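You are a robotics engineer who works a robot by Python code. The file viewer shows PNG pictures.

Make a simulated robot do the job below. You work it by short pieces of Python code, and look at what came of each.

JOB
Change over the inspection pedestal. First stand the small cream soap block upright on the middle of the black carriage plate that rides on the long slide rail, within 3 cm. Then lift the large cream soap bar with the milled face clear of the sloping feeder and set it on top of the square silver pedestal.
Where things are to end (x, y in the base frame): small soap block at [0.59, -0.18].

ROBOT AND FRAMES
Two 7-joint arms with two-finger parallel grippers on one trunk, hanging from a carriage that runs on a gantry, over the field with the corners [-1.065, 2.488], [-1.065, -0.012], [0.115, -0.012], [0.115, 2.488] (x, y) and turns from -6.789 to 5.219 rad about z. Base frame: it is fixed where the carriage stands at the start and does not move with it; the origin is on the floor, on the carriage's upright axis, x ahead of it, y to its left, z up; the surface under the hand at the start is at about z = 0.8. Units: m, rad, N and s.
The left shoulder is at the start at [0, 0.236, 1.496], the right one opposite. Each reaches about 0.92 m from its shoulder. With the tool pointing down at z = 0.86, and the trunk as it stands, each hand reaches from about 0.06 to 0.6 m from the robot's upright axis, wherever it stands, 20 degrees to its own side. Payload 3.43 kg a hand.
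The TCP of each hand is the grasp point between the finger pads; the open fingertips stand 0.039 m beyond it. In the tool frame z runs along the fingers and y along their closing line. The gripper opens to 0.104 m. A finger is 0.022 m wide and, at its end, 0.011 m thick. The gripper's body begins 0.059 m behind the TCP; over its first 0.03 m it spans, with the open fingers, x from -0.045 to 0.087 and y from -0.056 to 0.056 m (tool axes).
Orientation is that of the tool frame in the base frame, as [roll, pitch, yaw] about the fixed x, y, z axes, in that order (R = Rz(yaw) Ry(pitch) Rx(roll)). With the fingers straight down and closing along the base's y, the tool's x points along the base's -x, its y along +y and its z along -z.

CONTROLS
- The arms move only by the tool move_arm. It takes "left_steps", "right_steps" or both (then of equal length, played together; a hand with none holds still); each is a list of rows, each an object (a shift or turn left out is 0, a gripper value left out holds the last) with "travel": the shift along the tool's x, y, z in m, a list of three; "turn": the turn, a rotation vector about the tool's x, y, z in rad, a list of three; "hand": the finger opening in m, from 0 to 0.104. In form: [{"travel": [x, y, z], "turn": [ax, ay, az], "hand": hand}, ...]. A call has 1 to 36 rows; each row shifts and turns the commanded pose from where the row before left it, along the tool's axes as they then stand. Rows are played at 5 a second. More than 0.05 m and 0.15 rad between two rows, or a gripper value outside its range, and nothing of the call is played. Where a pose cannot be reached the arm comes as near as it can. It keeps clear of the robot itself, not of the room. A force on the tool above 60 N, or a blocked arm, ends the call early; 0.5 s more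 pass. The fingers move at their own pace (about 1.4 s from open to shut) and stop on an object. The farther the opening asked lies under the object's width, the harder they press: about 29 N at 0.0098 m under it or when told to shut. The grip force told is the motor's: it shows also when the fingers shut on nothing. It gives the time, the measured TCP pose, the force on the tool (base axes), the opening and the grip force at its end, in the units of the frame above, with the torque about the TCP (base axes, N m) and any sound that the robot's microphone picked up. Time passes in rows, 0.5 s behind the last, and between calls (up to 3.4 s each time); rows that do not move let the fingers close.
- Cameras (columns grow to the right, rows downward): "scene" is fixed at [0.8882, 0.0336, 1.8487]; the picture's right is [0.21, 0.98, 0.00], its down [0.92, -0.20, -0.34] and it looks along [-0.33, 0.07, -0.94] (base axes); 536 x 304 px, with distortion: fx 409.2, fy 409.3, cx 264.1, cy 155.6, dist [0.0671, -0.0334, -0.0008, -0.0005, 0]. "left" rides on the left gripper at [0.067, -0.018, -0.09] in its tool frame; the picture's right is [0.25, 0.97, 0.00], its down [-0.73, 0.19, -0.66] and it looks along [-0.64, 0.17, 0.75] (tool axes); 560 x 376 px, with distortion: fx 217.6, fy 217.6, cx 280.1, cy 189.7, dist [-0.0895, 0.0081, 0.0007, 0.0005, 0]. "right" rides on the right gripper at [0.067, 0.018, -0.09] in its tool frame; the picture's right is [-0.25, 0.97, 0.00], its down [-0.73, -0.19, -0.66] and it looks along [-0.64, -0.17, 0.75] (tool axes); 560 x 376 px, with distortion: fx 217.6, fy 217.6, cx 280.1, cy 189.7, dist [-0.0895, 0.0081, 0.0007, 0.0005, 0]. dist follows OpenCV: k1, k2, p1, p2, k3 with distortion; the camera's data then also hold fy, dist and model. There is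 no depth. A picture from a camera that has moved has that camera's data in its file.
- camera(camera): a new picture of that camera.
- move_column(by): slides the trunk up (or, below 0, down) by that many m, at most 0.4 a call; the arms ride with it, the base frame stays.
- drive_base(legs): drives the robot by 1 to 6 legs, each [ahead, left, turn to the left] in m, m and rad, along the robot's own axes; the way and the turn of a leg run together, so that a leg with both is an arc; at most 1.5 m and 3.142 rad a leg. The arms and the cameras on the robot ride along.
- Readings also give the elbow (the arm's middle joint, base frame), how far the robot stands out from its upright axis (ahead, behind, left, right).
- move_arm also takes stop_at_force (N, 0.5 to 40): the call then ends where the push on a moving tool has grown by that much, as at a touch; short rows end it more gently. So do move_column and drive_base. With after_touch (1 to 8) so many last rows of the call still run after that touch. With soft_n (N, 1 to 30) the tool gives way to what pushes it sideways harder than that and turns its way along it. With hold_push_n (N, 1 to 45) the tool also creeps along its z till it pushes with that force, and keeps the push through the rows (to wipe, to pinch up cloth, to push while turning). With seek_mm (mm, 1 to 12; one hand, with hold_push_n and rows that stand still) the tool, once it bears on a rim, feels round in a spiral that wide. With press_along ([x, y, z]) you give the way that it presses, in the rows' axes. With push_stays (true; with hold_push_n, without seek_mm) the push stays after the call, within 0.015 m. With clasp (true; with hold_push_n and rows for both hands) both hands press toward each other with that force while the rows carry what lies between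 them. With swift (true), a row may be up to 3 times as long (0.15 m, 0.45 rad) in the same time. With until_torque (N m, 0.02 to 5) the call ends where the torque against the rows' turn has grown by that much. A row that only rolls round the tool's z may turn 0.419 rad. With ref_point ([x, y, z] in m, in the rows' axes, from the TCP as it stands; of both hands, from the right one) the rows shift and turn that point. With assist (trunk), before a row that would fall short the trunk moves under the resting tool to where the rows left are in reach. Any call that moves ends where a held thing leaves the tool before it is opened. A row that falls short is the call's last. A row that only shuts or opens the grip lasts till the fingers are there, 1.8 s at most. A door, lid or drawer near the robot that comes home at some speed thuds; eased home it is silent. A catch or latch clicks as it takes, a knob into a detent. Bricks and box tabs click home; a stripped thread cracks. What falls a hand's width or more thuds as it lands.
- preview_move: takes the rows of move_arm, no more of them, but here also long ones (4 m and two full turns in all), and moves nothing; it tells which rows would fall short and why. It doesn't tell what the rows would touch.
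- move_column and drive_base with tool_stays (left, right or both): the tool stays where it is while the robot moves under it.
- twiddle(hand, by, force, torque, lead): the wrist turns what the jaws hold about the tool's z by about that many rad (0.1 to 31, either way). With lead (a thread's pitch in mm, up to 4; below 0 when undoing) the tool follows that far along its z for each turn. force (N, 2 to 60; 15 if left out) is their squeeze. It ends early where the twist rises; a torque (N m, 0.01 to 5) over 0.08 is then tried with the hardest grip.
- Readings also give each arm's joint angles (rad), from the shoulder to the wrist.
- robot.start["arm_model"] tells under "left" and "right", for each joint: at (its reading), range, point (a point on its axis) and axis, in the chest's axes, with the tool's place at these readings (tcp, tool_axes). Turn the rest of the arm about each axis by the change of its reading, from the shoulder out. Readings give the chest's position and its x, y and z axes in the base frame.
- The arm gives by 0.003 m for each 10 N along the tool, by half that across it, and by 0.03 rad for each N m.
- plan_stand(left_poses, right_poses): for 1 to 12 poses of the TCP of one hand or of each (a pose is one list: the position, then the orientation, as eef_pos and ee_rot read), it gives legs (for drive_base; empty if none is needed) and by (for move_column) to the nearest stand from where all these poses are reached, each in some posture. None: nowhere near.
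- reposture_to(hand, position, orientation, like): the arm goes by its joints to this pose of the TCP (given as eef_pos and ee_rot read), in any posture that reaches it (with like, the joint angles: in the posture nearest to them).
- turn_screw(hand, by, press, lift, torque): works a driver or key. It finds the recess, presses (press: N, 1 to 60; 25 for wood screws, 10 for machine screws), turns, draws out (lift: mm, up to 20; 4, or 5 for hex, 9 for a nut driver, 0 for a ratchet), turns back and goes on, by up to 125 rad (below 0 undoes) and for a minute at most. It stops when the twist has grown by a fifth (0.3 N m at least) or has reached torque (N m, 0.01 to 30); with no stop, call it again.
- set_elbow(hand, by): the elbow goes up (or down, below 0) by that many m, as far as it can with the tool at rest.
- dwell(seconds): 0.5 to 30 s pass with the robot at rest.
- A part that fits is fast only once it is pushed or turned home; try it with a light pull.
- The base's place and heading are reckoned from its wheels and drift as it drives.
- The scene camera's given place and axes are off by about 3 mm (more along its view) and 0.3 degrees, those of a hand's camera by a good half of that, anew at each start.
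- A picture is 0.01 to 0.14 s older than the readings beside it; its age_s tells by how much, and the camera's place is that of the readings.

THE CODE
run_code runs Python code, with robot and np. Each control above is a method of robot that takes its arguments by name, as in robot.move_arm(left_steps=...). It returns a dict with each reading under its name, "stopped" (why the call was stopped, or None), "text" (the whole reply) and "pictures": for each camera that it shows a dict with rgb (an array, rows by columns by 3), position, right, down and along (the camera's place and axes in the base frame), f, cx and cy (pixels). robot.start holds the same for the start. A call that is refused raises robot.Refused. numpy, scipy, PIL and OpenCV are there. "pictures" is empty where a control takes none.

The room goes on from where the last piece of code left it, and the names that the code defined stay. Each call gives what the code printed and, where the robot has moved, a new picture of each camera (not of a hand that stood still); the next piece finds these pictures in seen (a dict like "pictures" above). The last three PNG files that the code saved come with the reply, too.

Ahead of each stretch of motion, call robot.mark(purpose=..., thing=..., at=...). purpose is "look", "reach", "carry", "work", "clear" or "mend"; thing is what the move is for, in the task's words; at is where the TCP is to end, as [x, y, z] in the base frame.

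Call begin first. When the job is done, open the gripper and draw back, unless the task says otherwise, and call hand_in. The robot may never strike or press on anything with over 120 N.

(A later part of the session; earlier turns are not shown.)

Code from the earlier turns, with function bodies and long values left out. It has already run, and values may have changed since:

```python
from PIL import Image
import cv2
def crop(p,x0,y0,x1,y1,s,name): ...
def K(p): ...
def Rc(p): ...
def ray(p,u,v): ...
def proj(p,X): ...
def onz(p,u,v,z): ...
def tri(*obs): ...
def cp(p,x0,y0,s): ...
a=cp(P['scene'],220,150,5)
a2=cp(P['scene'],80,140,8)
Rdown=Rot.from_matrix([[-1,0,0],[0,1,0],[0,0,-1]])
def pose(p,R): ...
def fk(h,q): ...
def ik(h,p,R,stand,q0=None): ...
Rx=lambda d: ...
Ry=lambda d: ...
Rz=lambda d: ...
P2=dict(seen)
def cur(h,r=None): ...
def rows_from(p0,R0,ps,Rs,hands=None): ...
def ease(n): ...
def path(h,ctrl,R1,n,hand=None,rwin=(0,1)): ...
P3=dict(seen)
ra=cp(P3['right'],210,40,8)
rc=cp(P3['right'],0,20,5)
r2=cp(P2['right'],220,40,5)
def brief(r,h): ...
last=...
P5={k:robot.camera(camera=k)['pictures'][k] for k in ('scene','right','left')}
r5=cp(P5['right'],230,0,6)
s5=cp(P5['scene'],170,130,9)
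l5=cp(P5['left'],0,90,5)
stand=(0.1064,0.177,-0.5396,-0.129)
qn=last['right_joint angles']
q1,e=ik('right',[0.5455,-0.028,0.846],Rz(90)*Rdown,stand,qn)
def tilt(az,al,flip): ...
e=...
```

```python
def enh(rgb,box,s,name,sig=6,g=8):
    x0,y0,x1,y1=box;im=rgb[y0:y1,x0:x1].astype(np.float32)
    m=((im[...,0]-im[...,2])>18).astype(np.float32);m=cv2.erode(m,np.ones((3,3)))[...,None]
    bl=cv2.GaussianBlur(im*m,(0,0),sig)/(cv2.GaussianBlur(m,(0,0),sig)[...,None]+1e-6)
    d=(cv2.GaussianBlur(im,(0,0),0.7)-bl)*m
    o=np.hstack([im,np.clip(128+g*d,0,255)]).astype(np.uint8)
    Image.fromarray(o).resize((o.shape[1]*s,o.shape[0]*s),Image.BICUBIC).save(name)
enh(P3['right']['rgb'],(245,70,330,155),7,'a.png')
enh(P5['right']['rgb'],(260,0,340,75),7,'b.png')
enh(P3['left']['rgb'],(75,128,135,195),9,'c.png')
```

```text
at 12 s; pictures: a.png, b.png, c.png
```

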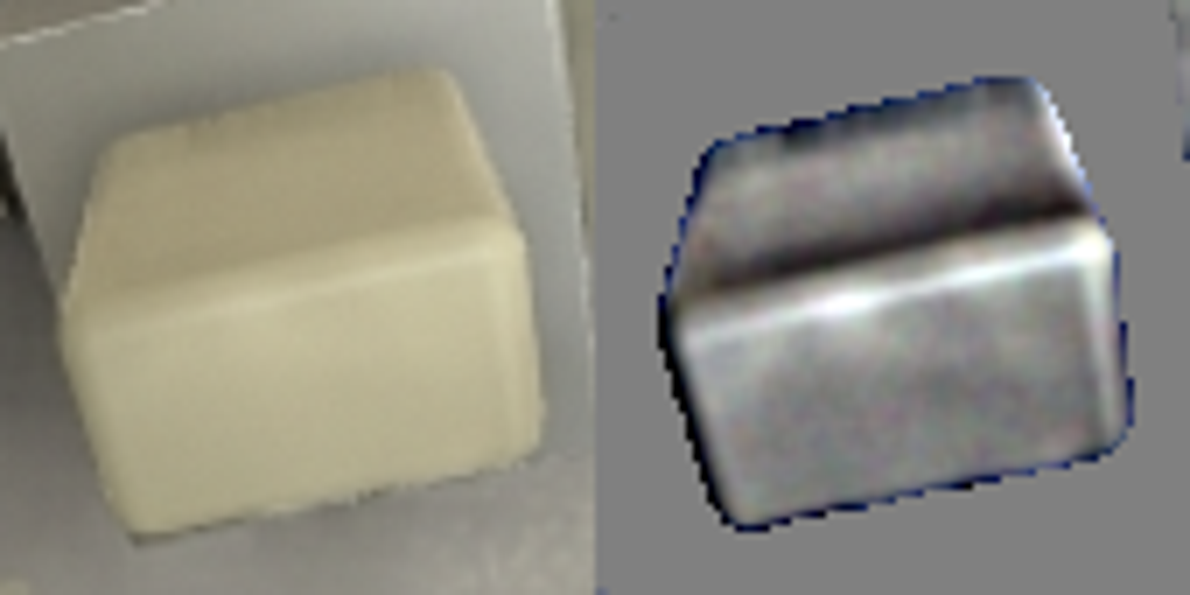

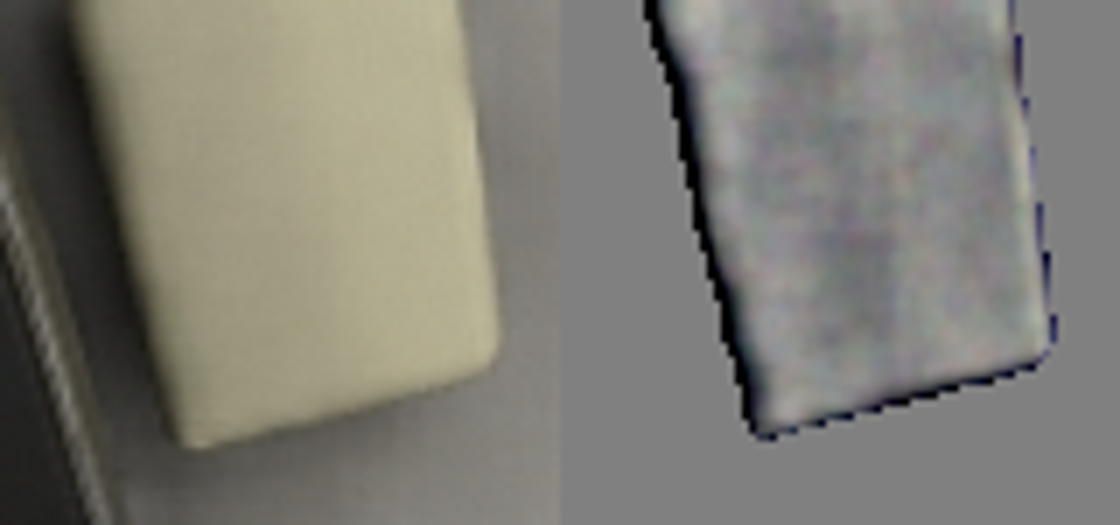

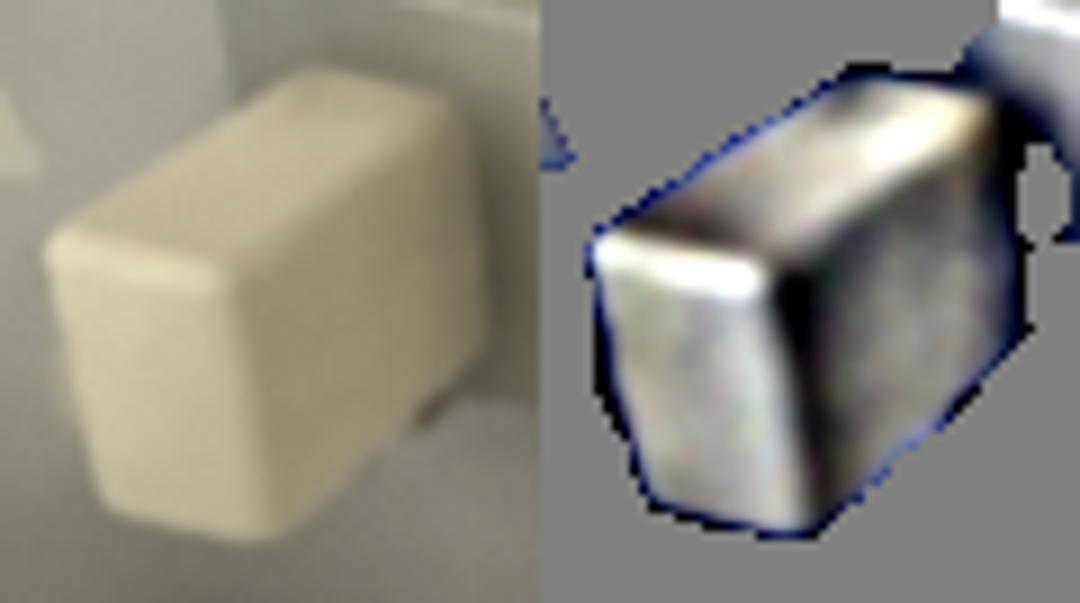

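```python
RT=Rz(89)*Rdown
rr=path('right',[[0.5455,-0.028,0.975],[0.5455,-0.028,0.895]],RT,16,hand=0.098,rwin=(0,0.8))
print(path.ps[:,2])
pv=robot.preview_move(right_steps=rr);print(pv['text'])
if 'every row' in pv['text']:
    robot.mark(purpose="mend",thing="small cream soap block",at=[0.5455,-0.028,0.846])
    last=robot.move_arm(right_steps=rr);brief(last,'right');P6=last['pictures']
    crop(P6['right'],190,30,390,190,6,'a.png')
```

```text
right max step 0.0091 0.138
[0.9964 0.9936 0.9895 0.9847 0.9791 0.9728 0.9658 0.9582 0.9502 0.9417
 0.933  0.9241 0.9151 0.906  0.8987 0.895 ]
every row is in reach
{'stopped': None, 'time': 15.8, 'right_eef_pos': [0.5437, -0.0272, 0.8956], 'right_ee_rot': [3.14, 0.001, -1.591], 'right_force': [0.0, 0.0, 0.2], 'right_moment': [-0.01, 0.03, 0.0], 'right_gripper_width': 0.0982, 'right_finger_force': 0.1, 'right_elbow': [0.1686, -0.0268, 1.0969]}
Traceback (most recent call last):
  File "code19", line 9, in <module>
    crop(P6['right'],190,30,390,190,6,'a.png')
         ~~^^^^^^^^^
KeyError: 'right'
at 16 s; pictures: scene, right
```

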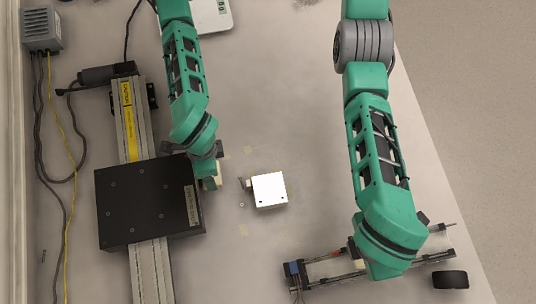

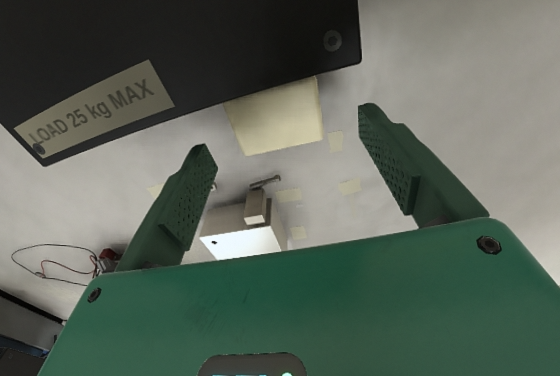

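```python
P6=dict(seen)
crop(P6['right'],200,50,360,180,7,'a.png')
for uv in [(244,156),(324,139),(316,77),(223,105)]: print(onz(P6['right'],*uv,0.828))
for uv in [(361,63),(46,166)]: print(onz(P6['right'],*uv,0.8825))
L6=robot.camera(camera='left')['pictures']['left'];crop(L6,20,140,180,260,7,'b.png')
```

```text
[ 0.5806 -0.0088  0.828 ]
[ 0.5134 -0.0064  0.828 ]
[ 0.5114 -0.054   0.828 ]
[ 0.5793 -0.0536  0.828 ]
[ 0.4966 -0.0693  0.8825]
[ 0.6858 -0.0695  0.8825]
at 16 s; pictures: a.png, b.png
```

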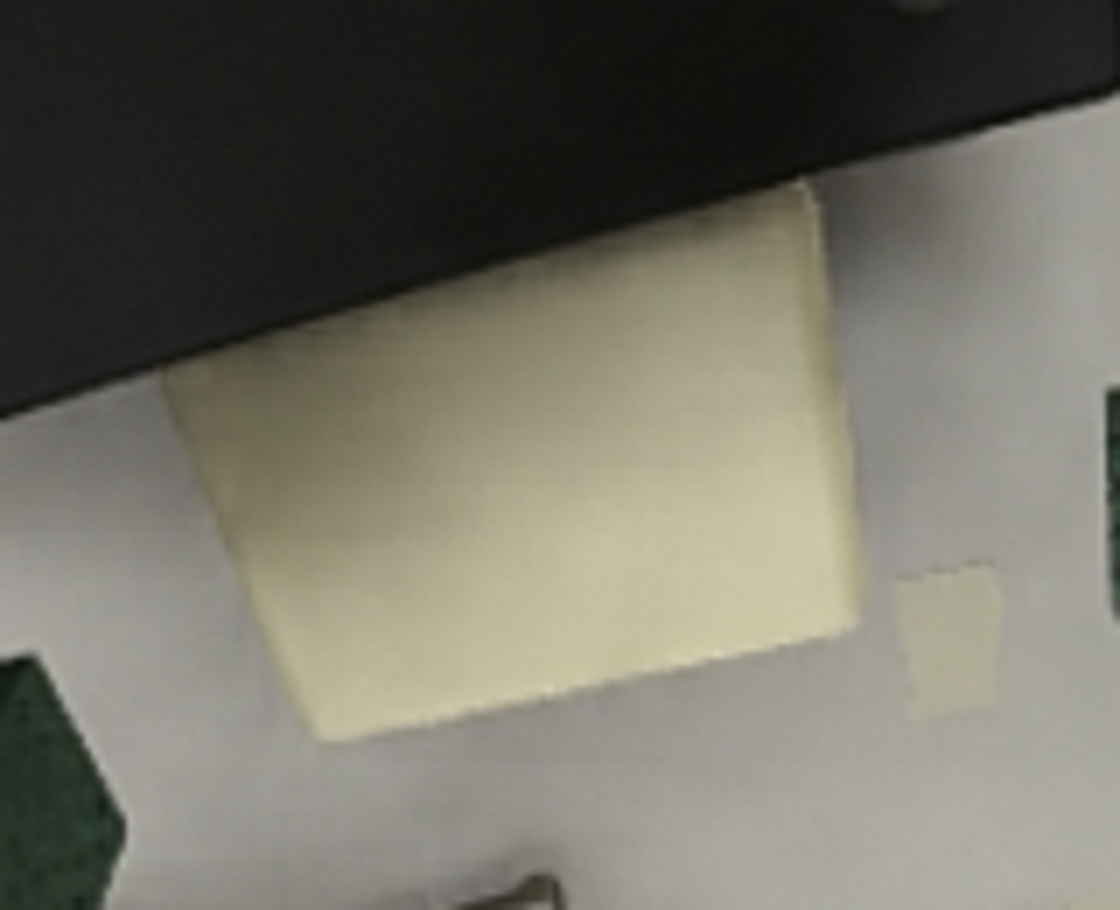

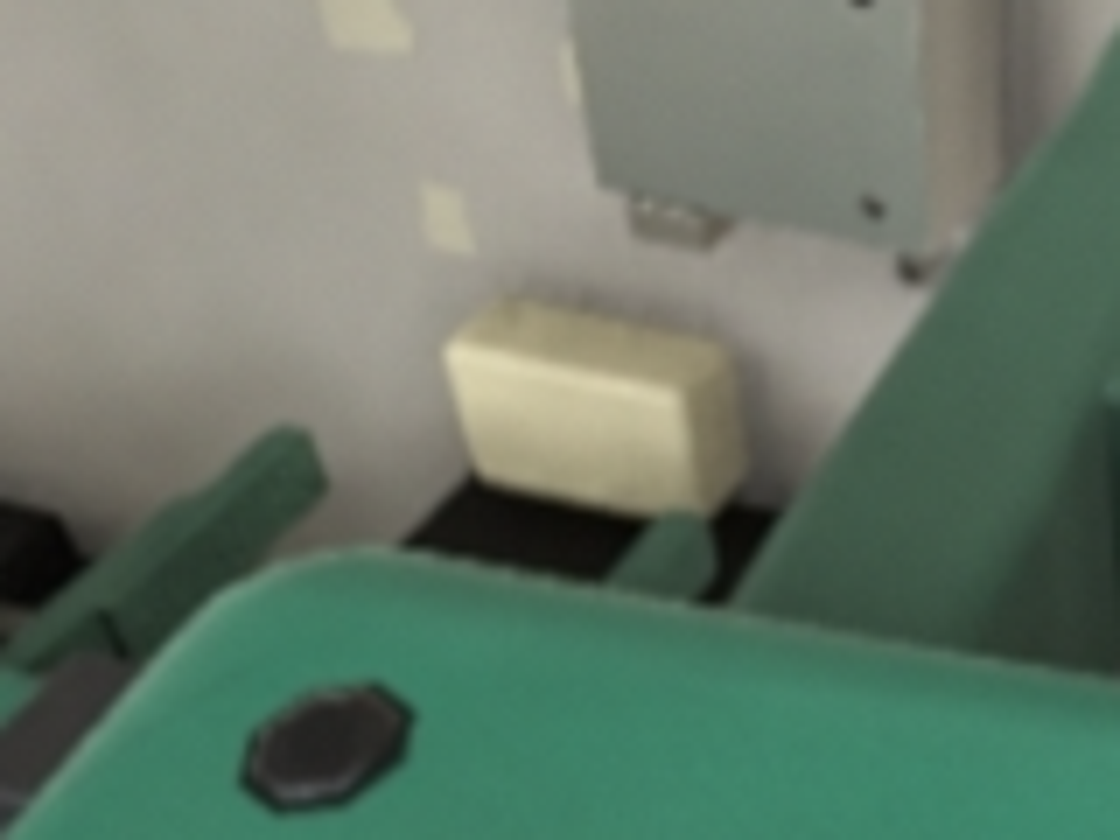

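```python
robot.mark(purpose="mend",thing="small cream soap block",at=[0.546,-0.029,0.846])
rr=path('right',[[0.546,-0.029,0.875],[0.546,-0.029,0.846]],RT,6)
last=robot.move_arm(right_steps=rr,stop_at_force=8);brief(last,'right')
if last['stopped'] is None:
    last=robot.move_arm(right_steps=[{'hand':0.05},{}]);brief(last,'right')
```

```text
right max step 0.0113 0.001
{'stopped': None, 'time': 18.2, 'right_eef_pos': [0.5467, -0.031, 0.8458], 'right_ee_rot': [3.14, 0.001, -1.591], 'right_force': [0.0, 0.5, 0.1], 'right_moment': [0.02, 0.0, 0.02], 'right_gripper_width': 0.0982, 'right_finger_force': 0.1, 'right_elbow': [0.1697, -0.0287, 1.0998]}
{'stopped': None, 'time': 19.5, 'right_eef_pos': [0.5467, -0.031, 0.8457], 'right_ee_rot': [3.14, 0.001, -1.591], 'right_force': [0.4, -0.3, 0.2], 'right_mean force': [0.11, -0.02, -0.22], 'right_moment': [-0.01, -0.02, -0.01], 'right_gripper_width': 0.07, 'right_finger_force': 28.3, 'right_elbow': [0.1697, -0.0287, 1.0998]}
at 20 s; pictures: scene, right
```

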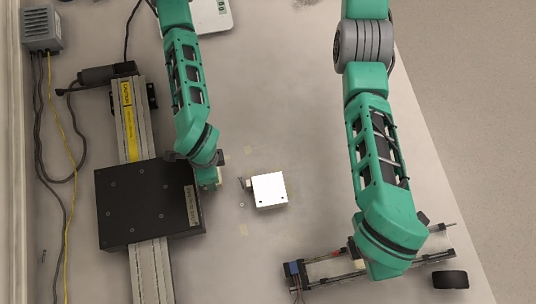

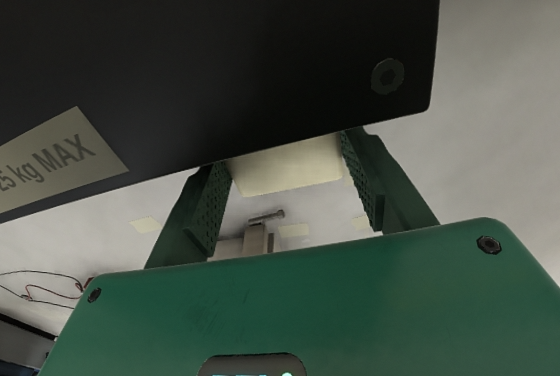

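```python
robot.mark(purpose="mend",thing="small cream soap block",at=[0.48,0.005,0.846])
RT2=Rz(62)*Rdown
rr=path('right',[[0.5467,-0.024,0.864],[0.48,0.005,0.864],[0.48,0.005,0.8465]],RT2,9,rwin=(0.25,0.95))
last=robot.move_arm(right_steps=rr);brief(last,'right')
```

```text
right max step 0.0125 0.09
{'stopped': None, 'time': 21.7, 'right_eef_pos': [0.4821, 0.0065, 0.8454], 'right_ee_rot': [3.14, -0.002, -2.055], 'right_force': [-0.8, -0.4, 0.1], 'right_moment': [0.03, -0.08, -0.02], 'right_gripper_width': 0.07, 'right_finger_force': 28.8, 'right_elbow': [0.1038, -0.0172, 1.0662]}
at 22 s; pictures: scene, right
```

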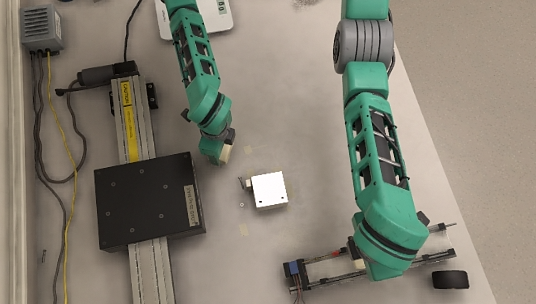

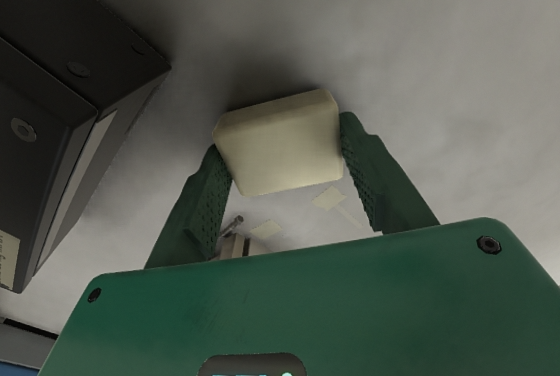

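```python
P7=dict(seen)
az=-27.7;u=np.array([np.cos(np.radians(az)),np.sin(np.radians(az)),0])
RG=tilt(az,45,1);zt=RG.apply([0,0,1])
C=np.array([0.482,0.0075,0]);G=C-0.023*u+[0,0,0.8406];PG=G-0.042*zt
p0,R0=cur('right')
rr=path('right',[p0+[0,0,0.05],PG-0.025*zt+[0,0,0.012],PG],RG,24,rwin=(0.27,0.95))
def toolpts(w):
    f=[[sx*0.011,sy*(w/2+d),0.039] for sx in(-1,1) for sy in(-1,1) for d in(0,0.011)]
    b=[[x,y,z] for x in(-0.045,0.087) for y in(-0.07,0.07) for z in(-0.059,-0.11)]
    return np.array(f),np.array(b)
f,bd=toolpts(0.09);q=last['right_joint angles']
for p,R in zip(path.ps,path.Rs):
    q,e=ik('right',p,R,stand,q)
    print(p,(p+R.apply(f))[:,2].min().round(3),(p+R.apply(bd))[:,2].min().round(3),q.round(2),round(e,4))
print(robot.preview_move(right_steps=rr)['text'])
```

```text
right max step 0.0053 0.113
[0.4821 0.0065 0.8475] 0.808 0.906 [-0.6   0.24  0.05  1.37  2.45  2.05  1.43] 0.0
[0.482  0.0066 0.8517] 0.813 0.911 [-0.6   0.24  0.06  1.38  2.45  2.06  1.42] 0.0
[0.4816 0.0068 0.857 ] 0.818 0.916 [-0.6   0.23  0.06  1.39  2.43  2.08  1.41] 0.0
[0.481  0.0071 0.8622] 0.823 0.921 [-0.61  0.23  0.07  1.4   2.42  2.1   1.4 ] 0.0
[0.4802 0.0075 0.8674] 0.828 0.926 [-0.61  0.22  0.08  1.42  2.41  2.12  1.39] 0.0
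[0.4789 0.0082 0.8724] 0.833 0.931 [-0.61  0.21  0.09  1.43  2.4   2.15  1.38] 0.0
[0.4773 0.0091 0.8774] 0.838 0.936 [-0.61  0.2   0.1   1.44  2.38  2.17  1.36] 0.0
[0.4751 0.0103 0.882 ] 0.84 0.936 [-0.64  0.18  0.11  1.47  2.32  2.17  1.28] 0.0
[0.4724 0.0117 0.8863] 0.842 0.935 [-0.67  0.15  0.12  1.49  2.27  2.16  1.2 ] 0.0
[0.4691 0.0135 0.89  ] 0.844 0.934 [-0.7   0.12  0.13  1.52  2.23  2.14  1.13] 0.0
[0.4654 0.0155 0.8931] 0.846 0.933 [-0.72  0.09  0.14  1.56  2.19  2.12  1.07] 0.0
[0.4612 0.0178 0.8953] 0.847 0.931 [-0.75  0.06  0.15  1.59  2.16  2.08  1.01] 0.0
[0.4567 0.0202 0.8968] 0.848 0.928 [-0.78  0.02  0.15  1.62  2.13  2.04  0.95] 0.0
[0.4521 0.0227 0.8976] 0.849 0.925 [-0.81 -0.02  0.15  1.66  2.11  1.99  0.91] 0.0
[0.4475 0.0252 0.8978] 0.849 0.921 [-0.83 -0.05  0.15  1.69  2.1   1.94  0.86] 0.0
[0.4429 0.0277 0.8977] 0.85 0.918 [-0.86 -0.09  0.15  1.72  2.09  1.88  0.82] 0.0
[0.4383 0.0302 0.8969] 0.85 0.914 [-0.89 -0.13  0.14  1.75  2.08  1.81  0.79] 0.0
[0.434  0.0325 0.8949] 0.85 0.91 [-0.91 -0.17  0.13  1.78  2.08  1.74  0.75] 0.0
[0.4309 0.0342 0.8911] 0.848 0.904 [-0.92 -0.2   0.12  1.8   2.08  1.65  0.73] 0.0
[0.4301 0.0347 0.8859] 0.845 0.897 [-0.93 -0.23  0.11  1.81  2.09  1.56  0.7 ] 0.0
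[0.431  0.0343 0.8808] 0.842 0.891 [-0.94 -0.25  0.09  1.81  2.1   1.46  0.66] 0.0
[0.4327 0.0334 0.8759] 0.84 0.886 [-0.93 -0.28  0.08  1.82  2.12  1.35  0.63] 0.0
[0.4344 0.0325 0.8721] 0.837 0.882 [-0.93 -0.27  0.08  1.81  2.13  1.34  0.63] 0.0
[0.4353 0.032  0.8703] 0.835 0.88 [-0.92 -0.27  0.07  1.8   2.13  1.33  0.63] 0.0
every row is in reach
at 22 s; pictures: scene
```

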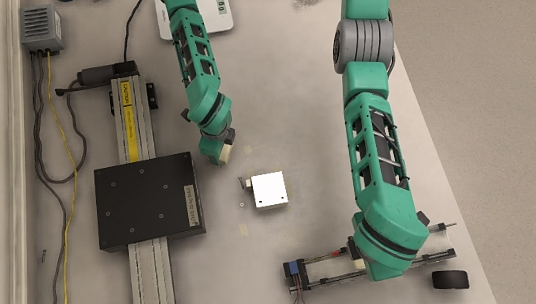

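```python
robot.mark(purpose="mend",thing="small cream soap block",at=[float(x) for x in G])
rr=path('right',[p0+[0,0,0.05],PG-0.025*zt+[0,0,0.012],PG],RG,21,rwin=(0.27,0.95))
for r_ in rr[12:]: r_['hand']=0.078
last=robot.move_arm(right_steps=[{'hand':0.09}]+rr);brief(last,'right');print(last['right_joint angles'])
```

```text
right max step 0.0061 0.13
{'stopped': None, 'time': 27.0, 'right_eef_pos': [0.4343, 0.0301, 0.8713], 'right_ee_rot': [3.141, -0.786, -0.485], 'right_force': [-0.1, -0.5, -0.7], 'right_moment': [0.02, -0.02, -0.03], 'right_gripper_width': 0.078, 'right_finger_force': 0.1, 'right_elbow': [-0.0482, -0.0385, 1.0465]}
[-0.925, -0.286, 0.096, 1.798, 2.128, 1.328, 0.634]
at 27 s; pictures: scene, right
```

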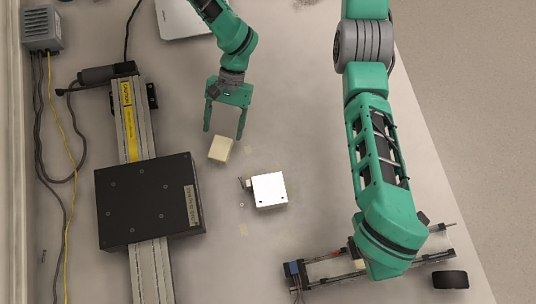

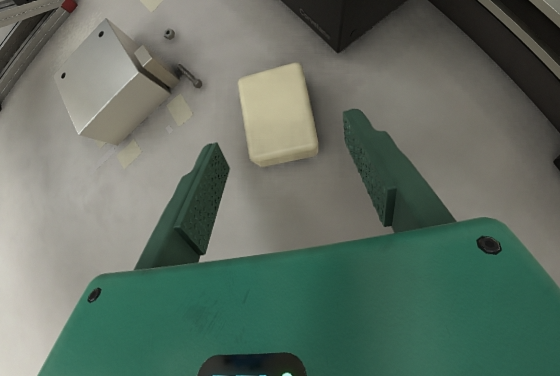

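```python
P8=dict(seen)
enh(P8['right']['rgb'],(228,52,330,176),6,'a.png')
crop(P8['right'],220,50,340,180,8,'b.png')
Q=np.array([onz(P8['right'],*uv,0.828) for uv in [(237.5,79),(300,61.5),(319,148),(250.5,162)]]);print(Q,Q.mean(0))
d=(Q[0]+Q[1]-Q[2]-Q[3])/2;print(np.degrees(np.arctan2(d[1],d[0])),np.linalg.norm(d),np.linalg.norm(Q[0]-Q[1]),np.linalg.norm(Q[2]-Q[3]))
enh(P7['right']['rgb'],(205,80,350,200),4,'c.png')
```

```text
[[ 0.5253  0.0113  0.828 ]
 [ 0.5018 -0.0328  0.828 ]
 [ 0.4412 -0.0012  0.828 ]
 [ 0.4656  0.0433  0.828 ]] [0.4835 0.0051 0.828 ]
-27.842322189670533 0.06801977656423545 0.049971464101768844 0.05076537079968308
at 27 s; pictures: a.png, b.png, c.png
```

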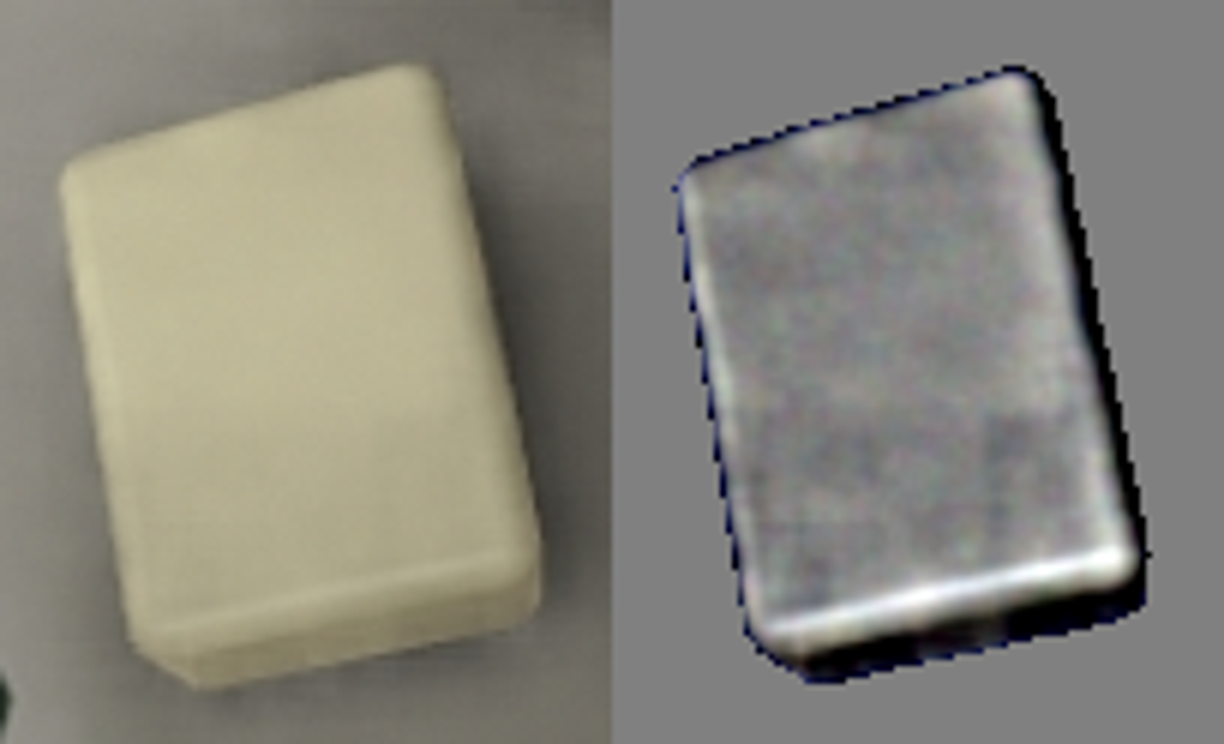

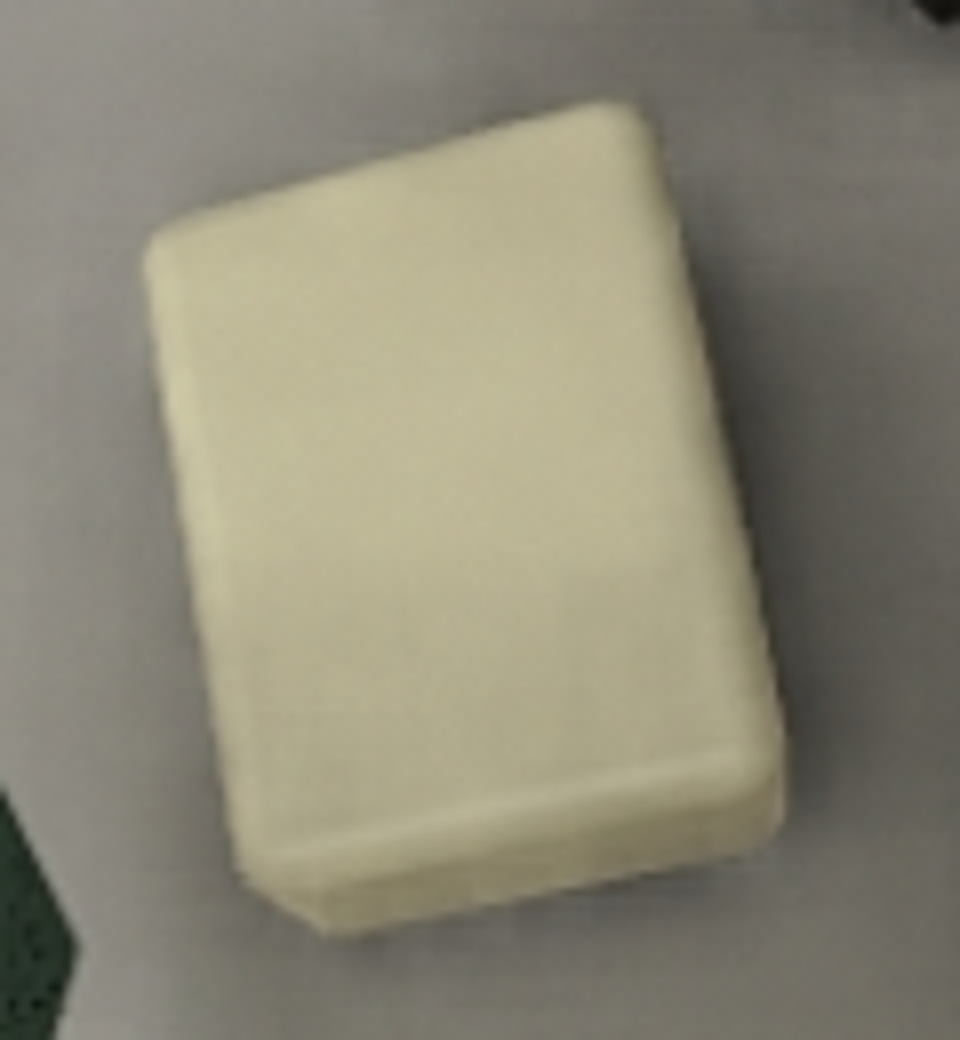

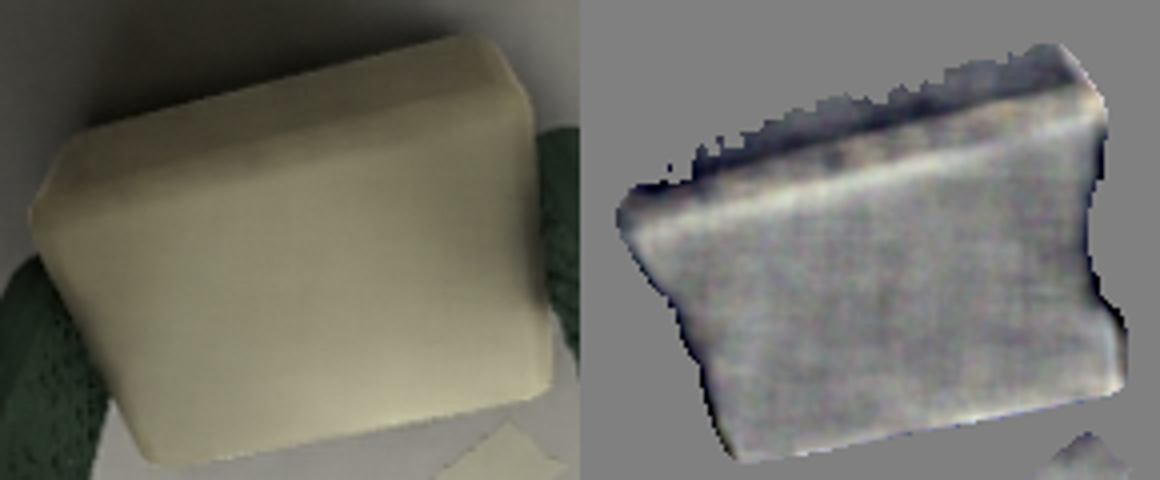

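```python
C=np.array([0.4835,0.0051,0]);G=C-0.022*u+[0,0,0.8400]
robot.mark(purpose="mend",thing="small cream soap block",at=[float(x) for x in G])
rr=path('right',[G],RG,6)
last=robot.move_arm(right_steps=rr,stop_at_force=6);brief(last,'right')
if last['stopped'] is None:
    last=robot.move_arm(right_steps=[{'hand':0.03},{}]);brief(last,'right')
```

```text
right max step 0.0104 0.0
{'stopped': None, 'time': 29.4, 'right_eef_pos': [0.4634, 0.0162, 0.8391], 'right_ee_rot': [-3.139, -0.786, -0.488], 'right_force': [-0.2, -0.5, -0.2], 'right_moment': [0.0, -0.02, 0.0], 'right_gripper_width': 0.078, 'right_finger_force': 0.1, 'right_elbow': [-0.0278, -0.0306, 1.041]}
{'stopped': None, 'time': 30.7, 'right_eef_pos': [0.4633, 0.0164, 0.839], 'right_ee_rot': [-3.141, -0.785, -0.482], 'right_force': [-0.5, 0.3, -0.3], 'right_mean force': [0.17, -0.12, 0.18], 'right_moment': [0.02, 0.04, -0.06], 'right_gripper_width': 0.052, 'right_finger_force': 28.2, 'right_elbow': [-0.0279, -0.0297, 1.0438]}
at 31 s; pictures: scene, right
```

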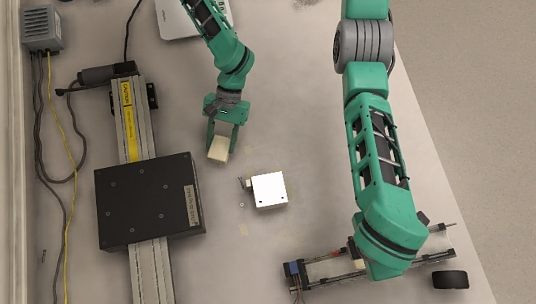

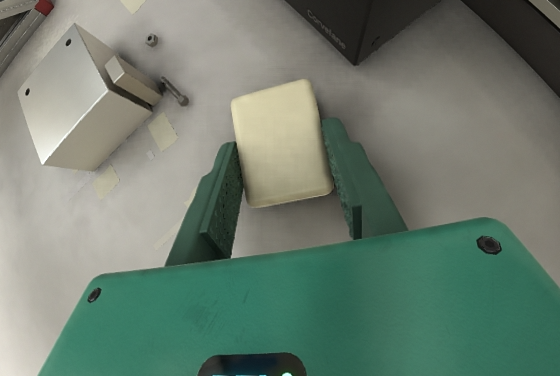

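```python
P9=dict(seen)
pg,Rg=cur('right')
Q=np.array([onz(P9['right'],*uv,0.828) for uv in [(230,99),(309,77),(334,190),(246,207)]]);print(Q.mean(0))
cb=Rg.inv().apply(np.array([0.4835,0.0055,0.814])-pg);print(cb)
v=np.cross([0,0,1],u)
corn=np.array([cb+Rg.inv().apply(a_*0.0355*u+b_*0.0265*v+[0,0,c_*0.015]) for a_ in(-1,1) for b_ in(-1,1) for c_ in(-1,1)])
RP=tilt(-90,45,0);print('top dir',(RP*Rg.inv()).apply(-u),np.degrees((RP*Rg.inv()).magnitude()))
TP=np.array([0.591,-0.179,0.8825+0.0355])-RP.apply(cb);print(TP)
rr=path('right',[pg+[-0.005,0,0.15],TP+[0,0.0,0.065],TP+[0,0,0.012]],RP,24,rwin=(0.08,0.9))
f,bd=toolpts(0.052);q=last['right_joint angles']
for p,R in zip(path.ps,path.Rs):
    q,e=ik('right',p,R,stand,q)
    B=p+R.apply(corn)
    print(p,B[:,1].min().round(3),B[:,2].min().round(3),(p+R.apply(bd))[:,2].min().round(3),q.round(2),round(e,4))
print(robot.preview_move(right_steps=rr)['text'])
```

```text
[0.485  0.0037 0.828 ]
[-0.0014  0.0003  0.0339]
top dir [-0.0019 -0.0004  1.    ] 137.0265306723202
[ 0.5907 -0.154   0.941 ]
right max step 0.0154 0.13
[0.4631 0.0164 0.8452] -0.035 0.805 0.855 [-0.85 -0.2   0.07  1.67  2.18  1.22  0.65] 0.0
[0.463  0.0161 0.8575] -0.035 0.817 0.867 [-0.85 -0.21  0.08  1.7   2.18  1.25  0.61] 0.0
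[0.4631 0.0152 0.8729] -0.035 0.831 0.882 [-0.85 -0.22  0.11  1.73  2.2   1.3   0.5 ] 0.0
[0.4638 0.0137 0.8882] -0.035 0.841 0.896 [-0.83 -0.22  0.15  1.75  2.22  1.4   0.28] 0.0
[0.4651 0.0114 0.9034] -0.036 0.851 0.91 [-0.81 -0.21  0.18  1.76  2.23  1.51  0.07] 0.0
[0.467  0.0082 0.9183] -0.038 0.862 0.925 [-0.79 -0.19  0.22  1.76  2.22  1.62 -0.14] 0.0
[0.4699 0.004  0.9329] -0.041 0.872 0.941 [-0.78 -0.17  0.26  1.74  2.2   1.73 -0.35] 0.0
[ 0.4737 -0.0015  0.9468] -0.045 0.882 0.956 [-0.76 -0.14  0.3   1.71  2.16  1.84 -0.55] 0.0
[ 0.4786 -0.0084  0.9596] -0.051 0.892 0.972 [-0.74 -0.1   0.34  1.67  2.11  1.94 -0.75] 0.0
[ 0.4847 -0.0167  0.971 ] -0.06 0.9 0.986 [-0.72 -0.06  0.38  1.62  2.06  2.04 -0.94] 0.0
[ 0.492  -0.0264  0.9805] -0.072 0.908 0.999 [-0.71 -0.02  0.41  1.56  2.    2.12 -1.13] 0.0
[ 0.5002 -0.0372  0.9879] -0.085 0.914 1.008 [-0.69  0.02  0.44  1.48  1.94  2.18 -1.31] 0.0
[ 0.509  -0.0487  0.9931] -0.097 0.918 1.005 [-0.67  0.07  0.46  1.41  1.89  2.23 -1.47] 0.0
[ 0.5182 -0.0606  0.9963] -0.11 0.921 1.001 [-0.66  0.12  0.48  1.33  1.84  2.25 -1.62] 0.0
[ 0.5276 -0.0728  0.9978] -0.122 0.923 0.996 [-0.65  0.17  0.48  1.25  1.8   2.26 -1.75] 0.0
[ 0.537  -0.0849  0.9986] -0.134 0.925 0.991 [-0.64  0.22  0.48  1.17  1.77  2.25 -1.87] 0.0
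[ 0.5465 -0.0971  0.9985] -0.145 0.927 0.986 [-0.63  0.27  0.47  1.09  1.73  2.24 -1.97] 0.0
[ 0.5559 -0.1092  0.9975] -0.156 0.928 0.981 [-0.62  0.32  0.45  1.02  1.71  2.21 -2.07] 0.0
[ 0.5652 -0.1212  0.9951] -0.166 0.929 0.976 [-0.61  0.37  0.43  0.94  1.69  2.16 -2.15] 0.0
[ 0.5743 -0.1329  0.9905] -0.175 0.928 0.971 [-0.6   0.43  0.4   0.87  1.68  2.11 -2.22] 0.0
[ 0.5824 -0.1433  0.9828] -0.183 0.924 0.963 [-0.6   0.48  0.36  0.81  1.67  2.05 -2.27] 0.0
[ 0.5883 -0.1509  0.9709] -0.191 0.912 0.951 [-0.58  0.52  0.32  0.77  1.7   1.99 -2.22] 0.0
[ 0.5904 -0.1537  0.9591] -0.194 0.901 0.939 [-0.58  0.55  0.29  0.74  1.72  1.95 -2.18] 0.0
[ 0.5907 -0.154   0.953 ] -0.194 0.894 0.933 [-0.58  0.56  0.27  0.73  1.73  1.93 -2.16] 0.0
every row is in reach
at 31 s; pictures: scene
```

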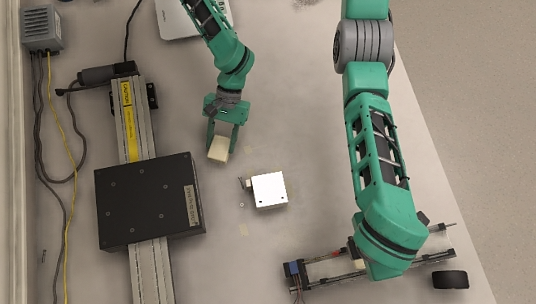

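```python
robot.mark(purpose="carry",thing="small cream soap block",at=[float(x) for x in TP])
last=robot.move_arm(right_steps=rr);brief(last,'right');print(last['right_joint angles'])
```

```text
{'stopped': None, 'time': 36.0, 'right_eef_pos': [0.5922, -0.1521, 0.9528], 'right_ee_rot': [3.135, 0.785, 1.564], 'right_force': [0.7, -0.2, -0.9], 'right_moment': [0.03, -0.03, -0.01], 'right_gripper_width': 0.052, 'right_finger_force': 29.2, 'right_elbow': [0.2153, -0.0178, 1.1431]}
[-0.581, 0.583, 0.202, 0.784, 1.723, 1.946, -2.169]
at 36 s; pictures: scene, right
```

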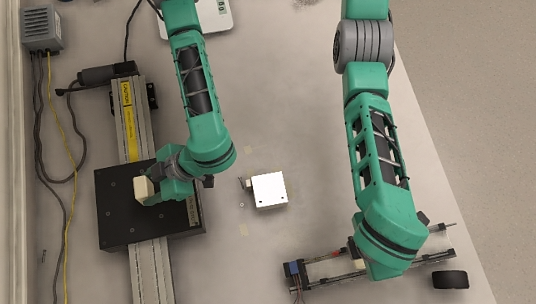

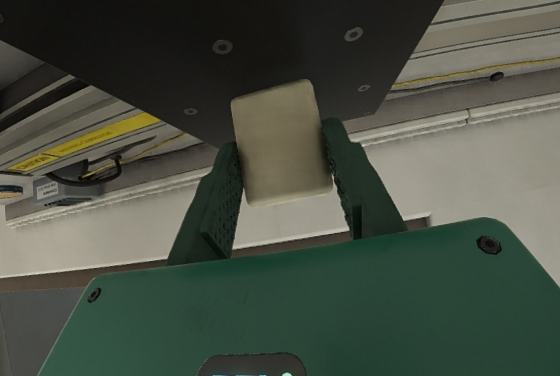

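```python
p,R=cur('right')
d=[float(x) for x in R.inv().apply([-0.0001,-0.0002,-0.002])]
last=robot.move_arm(right_steps=[{'travel':d}]*9,stop_at_force=2.5);brief(last,'right')
```

```text
{'stopped': "stopped in row 9 (right hand): the force on the tool changed by as much as was asked; the commanded pose now lies on the row's line, as far along as the tool got", 'time': 38.3, 'right_eef_pos': [0.5902, -0.1556, 0.9393], 'right_ee_rot': [3.135, 0.785, 1.564], 'right_force': [1.1, -0.3, 0.9], 'right_moment': [-0.01, -0.02, -0.02], 'right_gripper_width': 0.052, 'right_finger_force': 29.0, 'right_elbow': [0.2163, -0.0157, 1.1424]}
stopped in row 9 (right hand): the force on the tool changed by as much as was asked; the commanded pose now lies on the row's line, as far along as the tool got
at 38 s; pictures: scene, right
```

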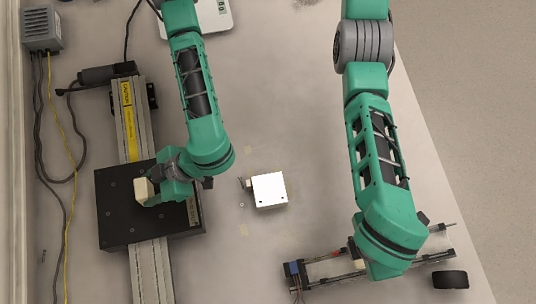

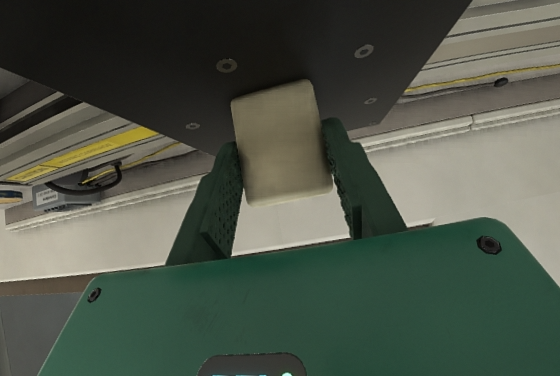

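```python
p,R=cur('right');zt=R.apply([0,0,1])
E=[0.45,-0.14,1.02]
rr=path('right',[p-0.045*zt,p-0.10*zt,E],R,12)
print(path.ps)
pv=robot.preview_move(right_steps=rr);print(pv['text'])
if 'every row' in pv['text']:
    robot.mark(purpose="clear",thing="small cream soap block",at=E)
    last=robot.move_arm(right_steps=[{'hand':0.08}]+rr);brief(last,'right')
```

```text
right max step 0.0218 0.0
[[ 0.5902 -0.1494  0.9455]
 [ 0.5902 -0.1371  0.9578]
 [ 0.5901 -0.1217  0.9733]
 [ 0.5901 -0.1062  0.9887]
 [ 0.5771 -0.0994  1.0015]
 [ 0.5565 -0.1032  1.0074]
 [ 0.5358 -0.109   1.0111]
 [ 0.5152 -0.1157  1.014 ]
 [ 0.4948 -0.123   1.0162]
 [ 0.4744 -0.1306  1.0181]
 [ 0.4581 -0.1368  1.0194]
 [ 0.45   -0.14    1.02  ]]
every row is in reach
{'stopped': None, 'time': 42.0, 'right_eef_pos': [0.4486, -0.1406, 1.0199], 'right_ee_rot': [3.136, 0.784, 1.564], 'right_force': [-0.5, 1.1, 0.4], 'right_moment': [-0.01, 0.0, 0.03], 'right_gripper_width': 0.0801, 'right_finger_force': 0.0, 'right_elbow': [0.0789, -0.0178, 1.0829]}
at 42 s; pictures: scene, right
```

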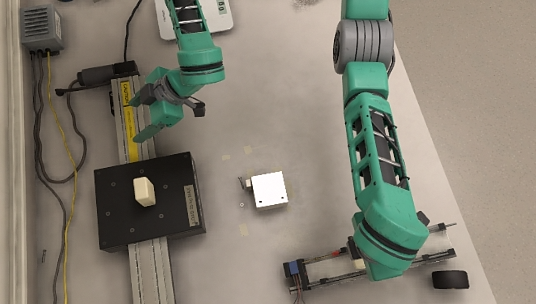

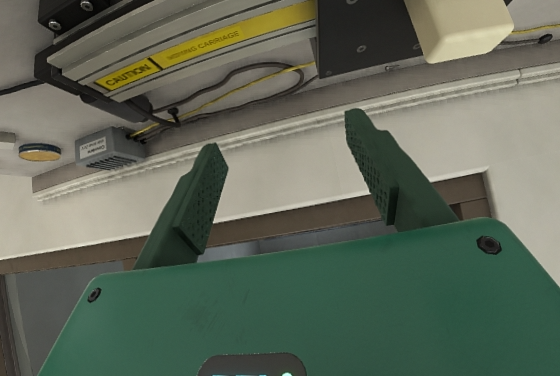

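```python
P10=dict(seen);L10=robot.camera(camera='left')['pictures']['left']
crop(P10['scene'],80,140,220,260,8,'a.png')
crop(L10,215,0,385,190,6,'b.png')
```

```text
at 42 s; pictures: a.png, b.png
```

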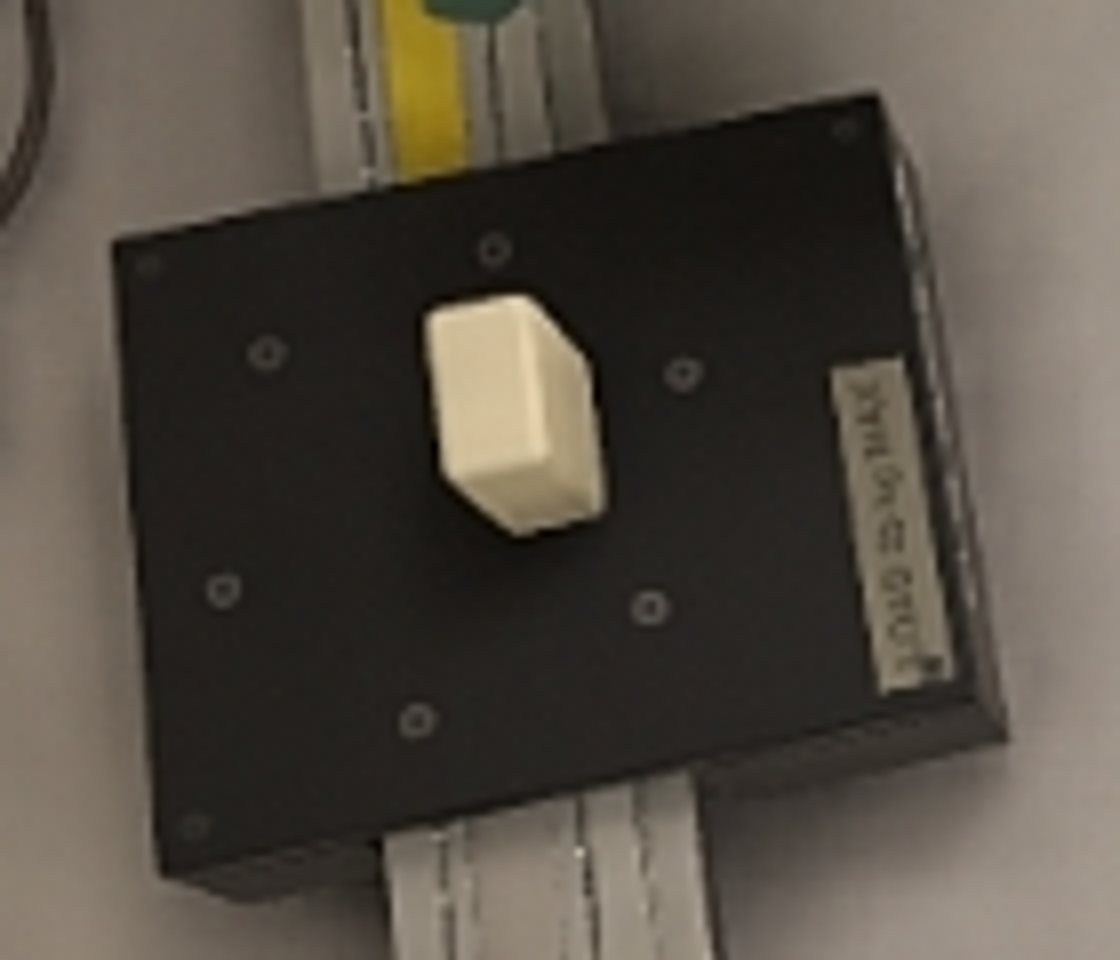

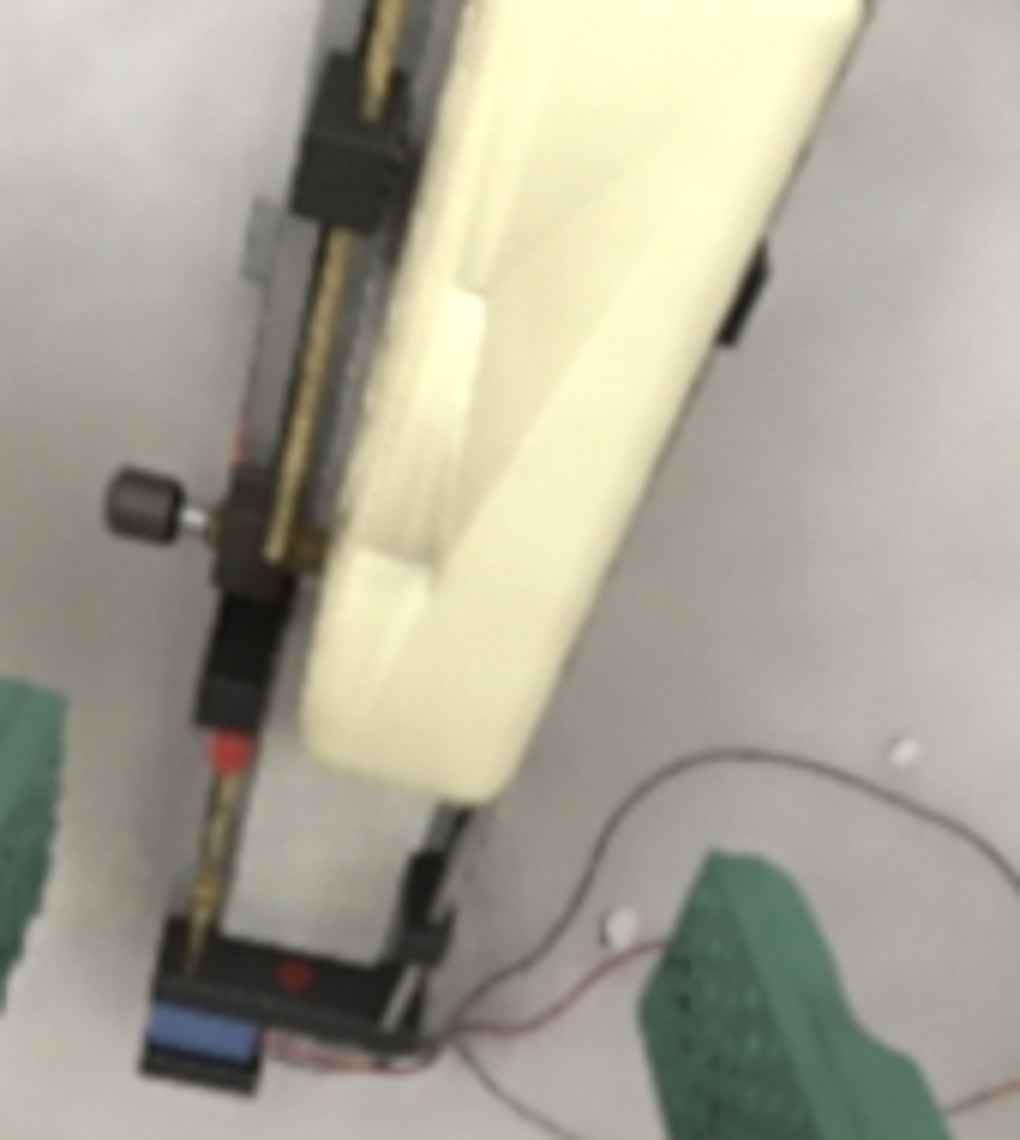

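```python
print('block top centre',onz(*a2(487,386),0.952))
l2=cp(P2['left'],340,80,6); l10=cp(L10,215,0,6); s2=cp(P2['scene'],335,220,12)
print('notch1',tri(l2(463,672),l10(437,568)), tri(s2(435,403),l2(463,672)))
print('notch2',tri(l2(738,680),l10(486,293)), tri(s2(627,328),l2(738,680)))
print('knob',tri(l2(215,230),l10(143,505)))
print('red low',tri((P2['left'],339,141.3),l10(230,750)))
print('clip top corners',tri(l2(608,435),l10(365,230)),tri(l2(685,435),l10(385,165)),tri(l2(615,375),l10(292,212)),tri(l2(697,375),l10(303,145)))
print('red hi',tri(l2(1005,395),s2(850,185)),tri((P2['left'],339,141.3),a(578,517)))
crop(P2['left'],240,110,380,190,9,'a.png')
crop(P2['left'],370,110,530,225,8,'b.png')
```

```text
block top centre [ 0.5866 -0.1868  0.952 ]
notch1 (array([0.8367, 0.2745, 0.9788]), array([0.0009, 0.0009])) (array([0.8347, 0.2712, 0.9812]), array([0.0012, 0.0012]))
notch2 (array([0.8321, 0.3066, 0.9959]), array([0.0007, 0.0007])) (array([0.8301, 0.3023, 0.998 ]), array([0.0016, 0.0016]))
knob (array([0.7904, 0.2599, 0.9048]), array([0.0005, 0.0005]))
red low (array([0.8133, 0.218 , 0.8982]), array([0.0008, 0.0008]))
clip top corners (array([0.8186, 0.3097, 0.9507]), array([0.0011, 0.0011])) (array([0.8185, 0.3184, 0.9559]), array([0., 0.])) (array([0.8084, 0.3097, 0.9491]), array([0.0008, 0.0008])) (array([0.8076, 0.3182, 0.9554]), array([0.0003, 0.0003]))
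red hi (array([0.8122, 0.3566, 0.9706]), array([0.0016, 0.0016])) (array([0.8134, 0.2167, 0.8965]), array([0.0021, 0.0021]))
at 42 s; pictures: a.png, b.png
```

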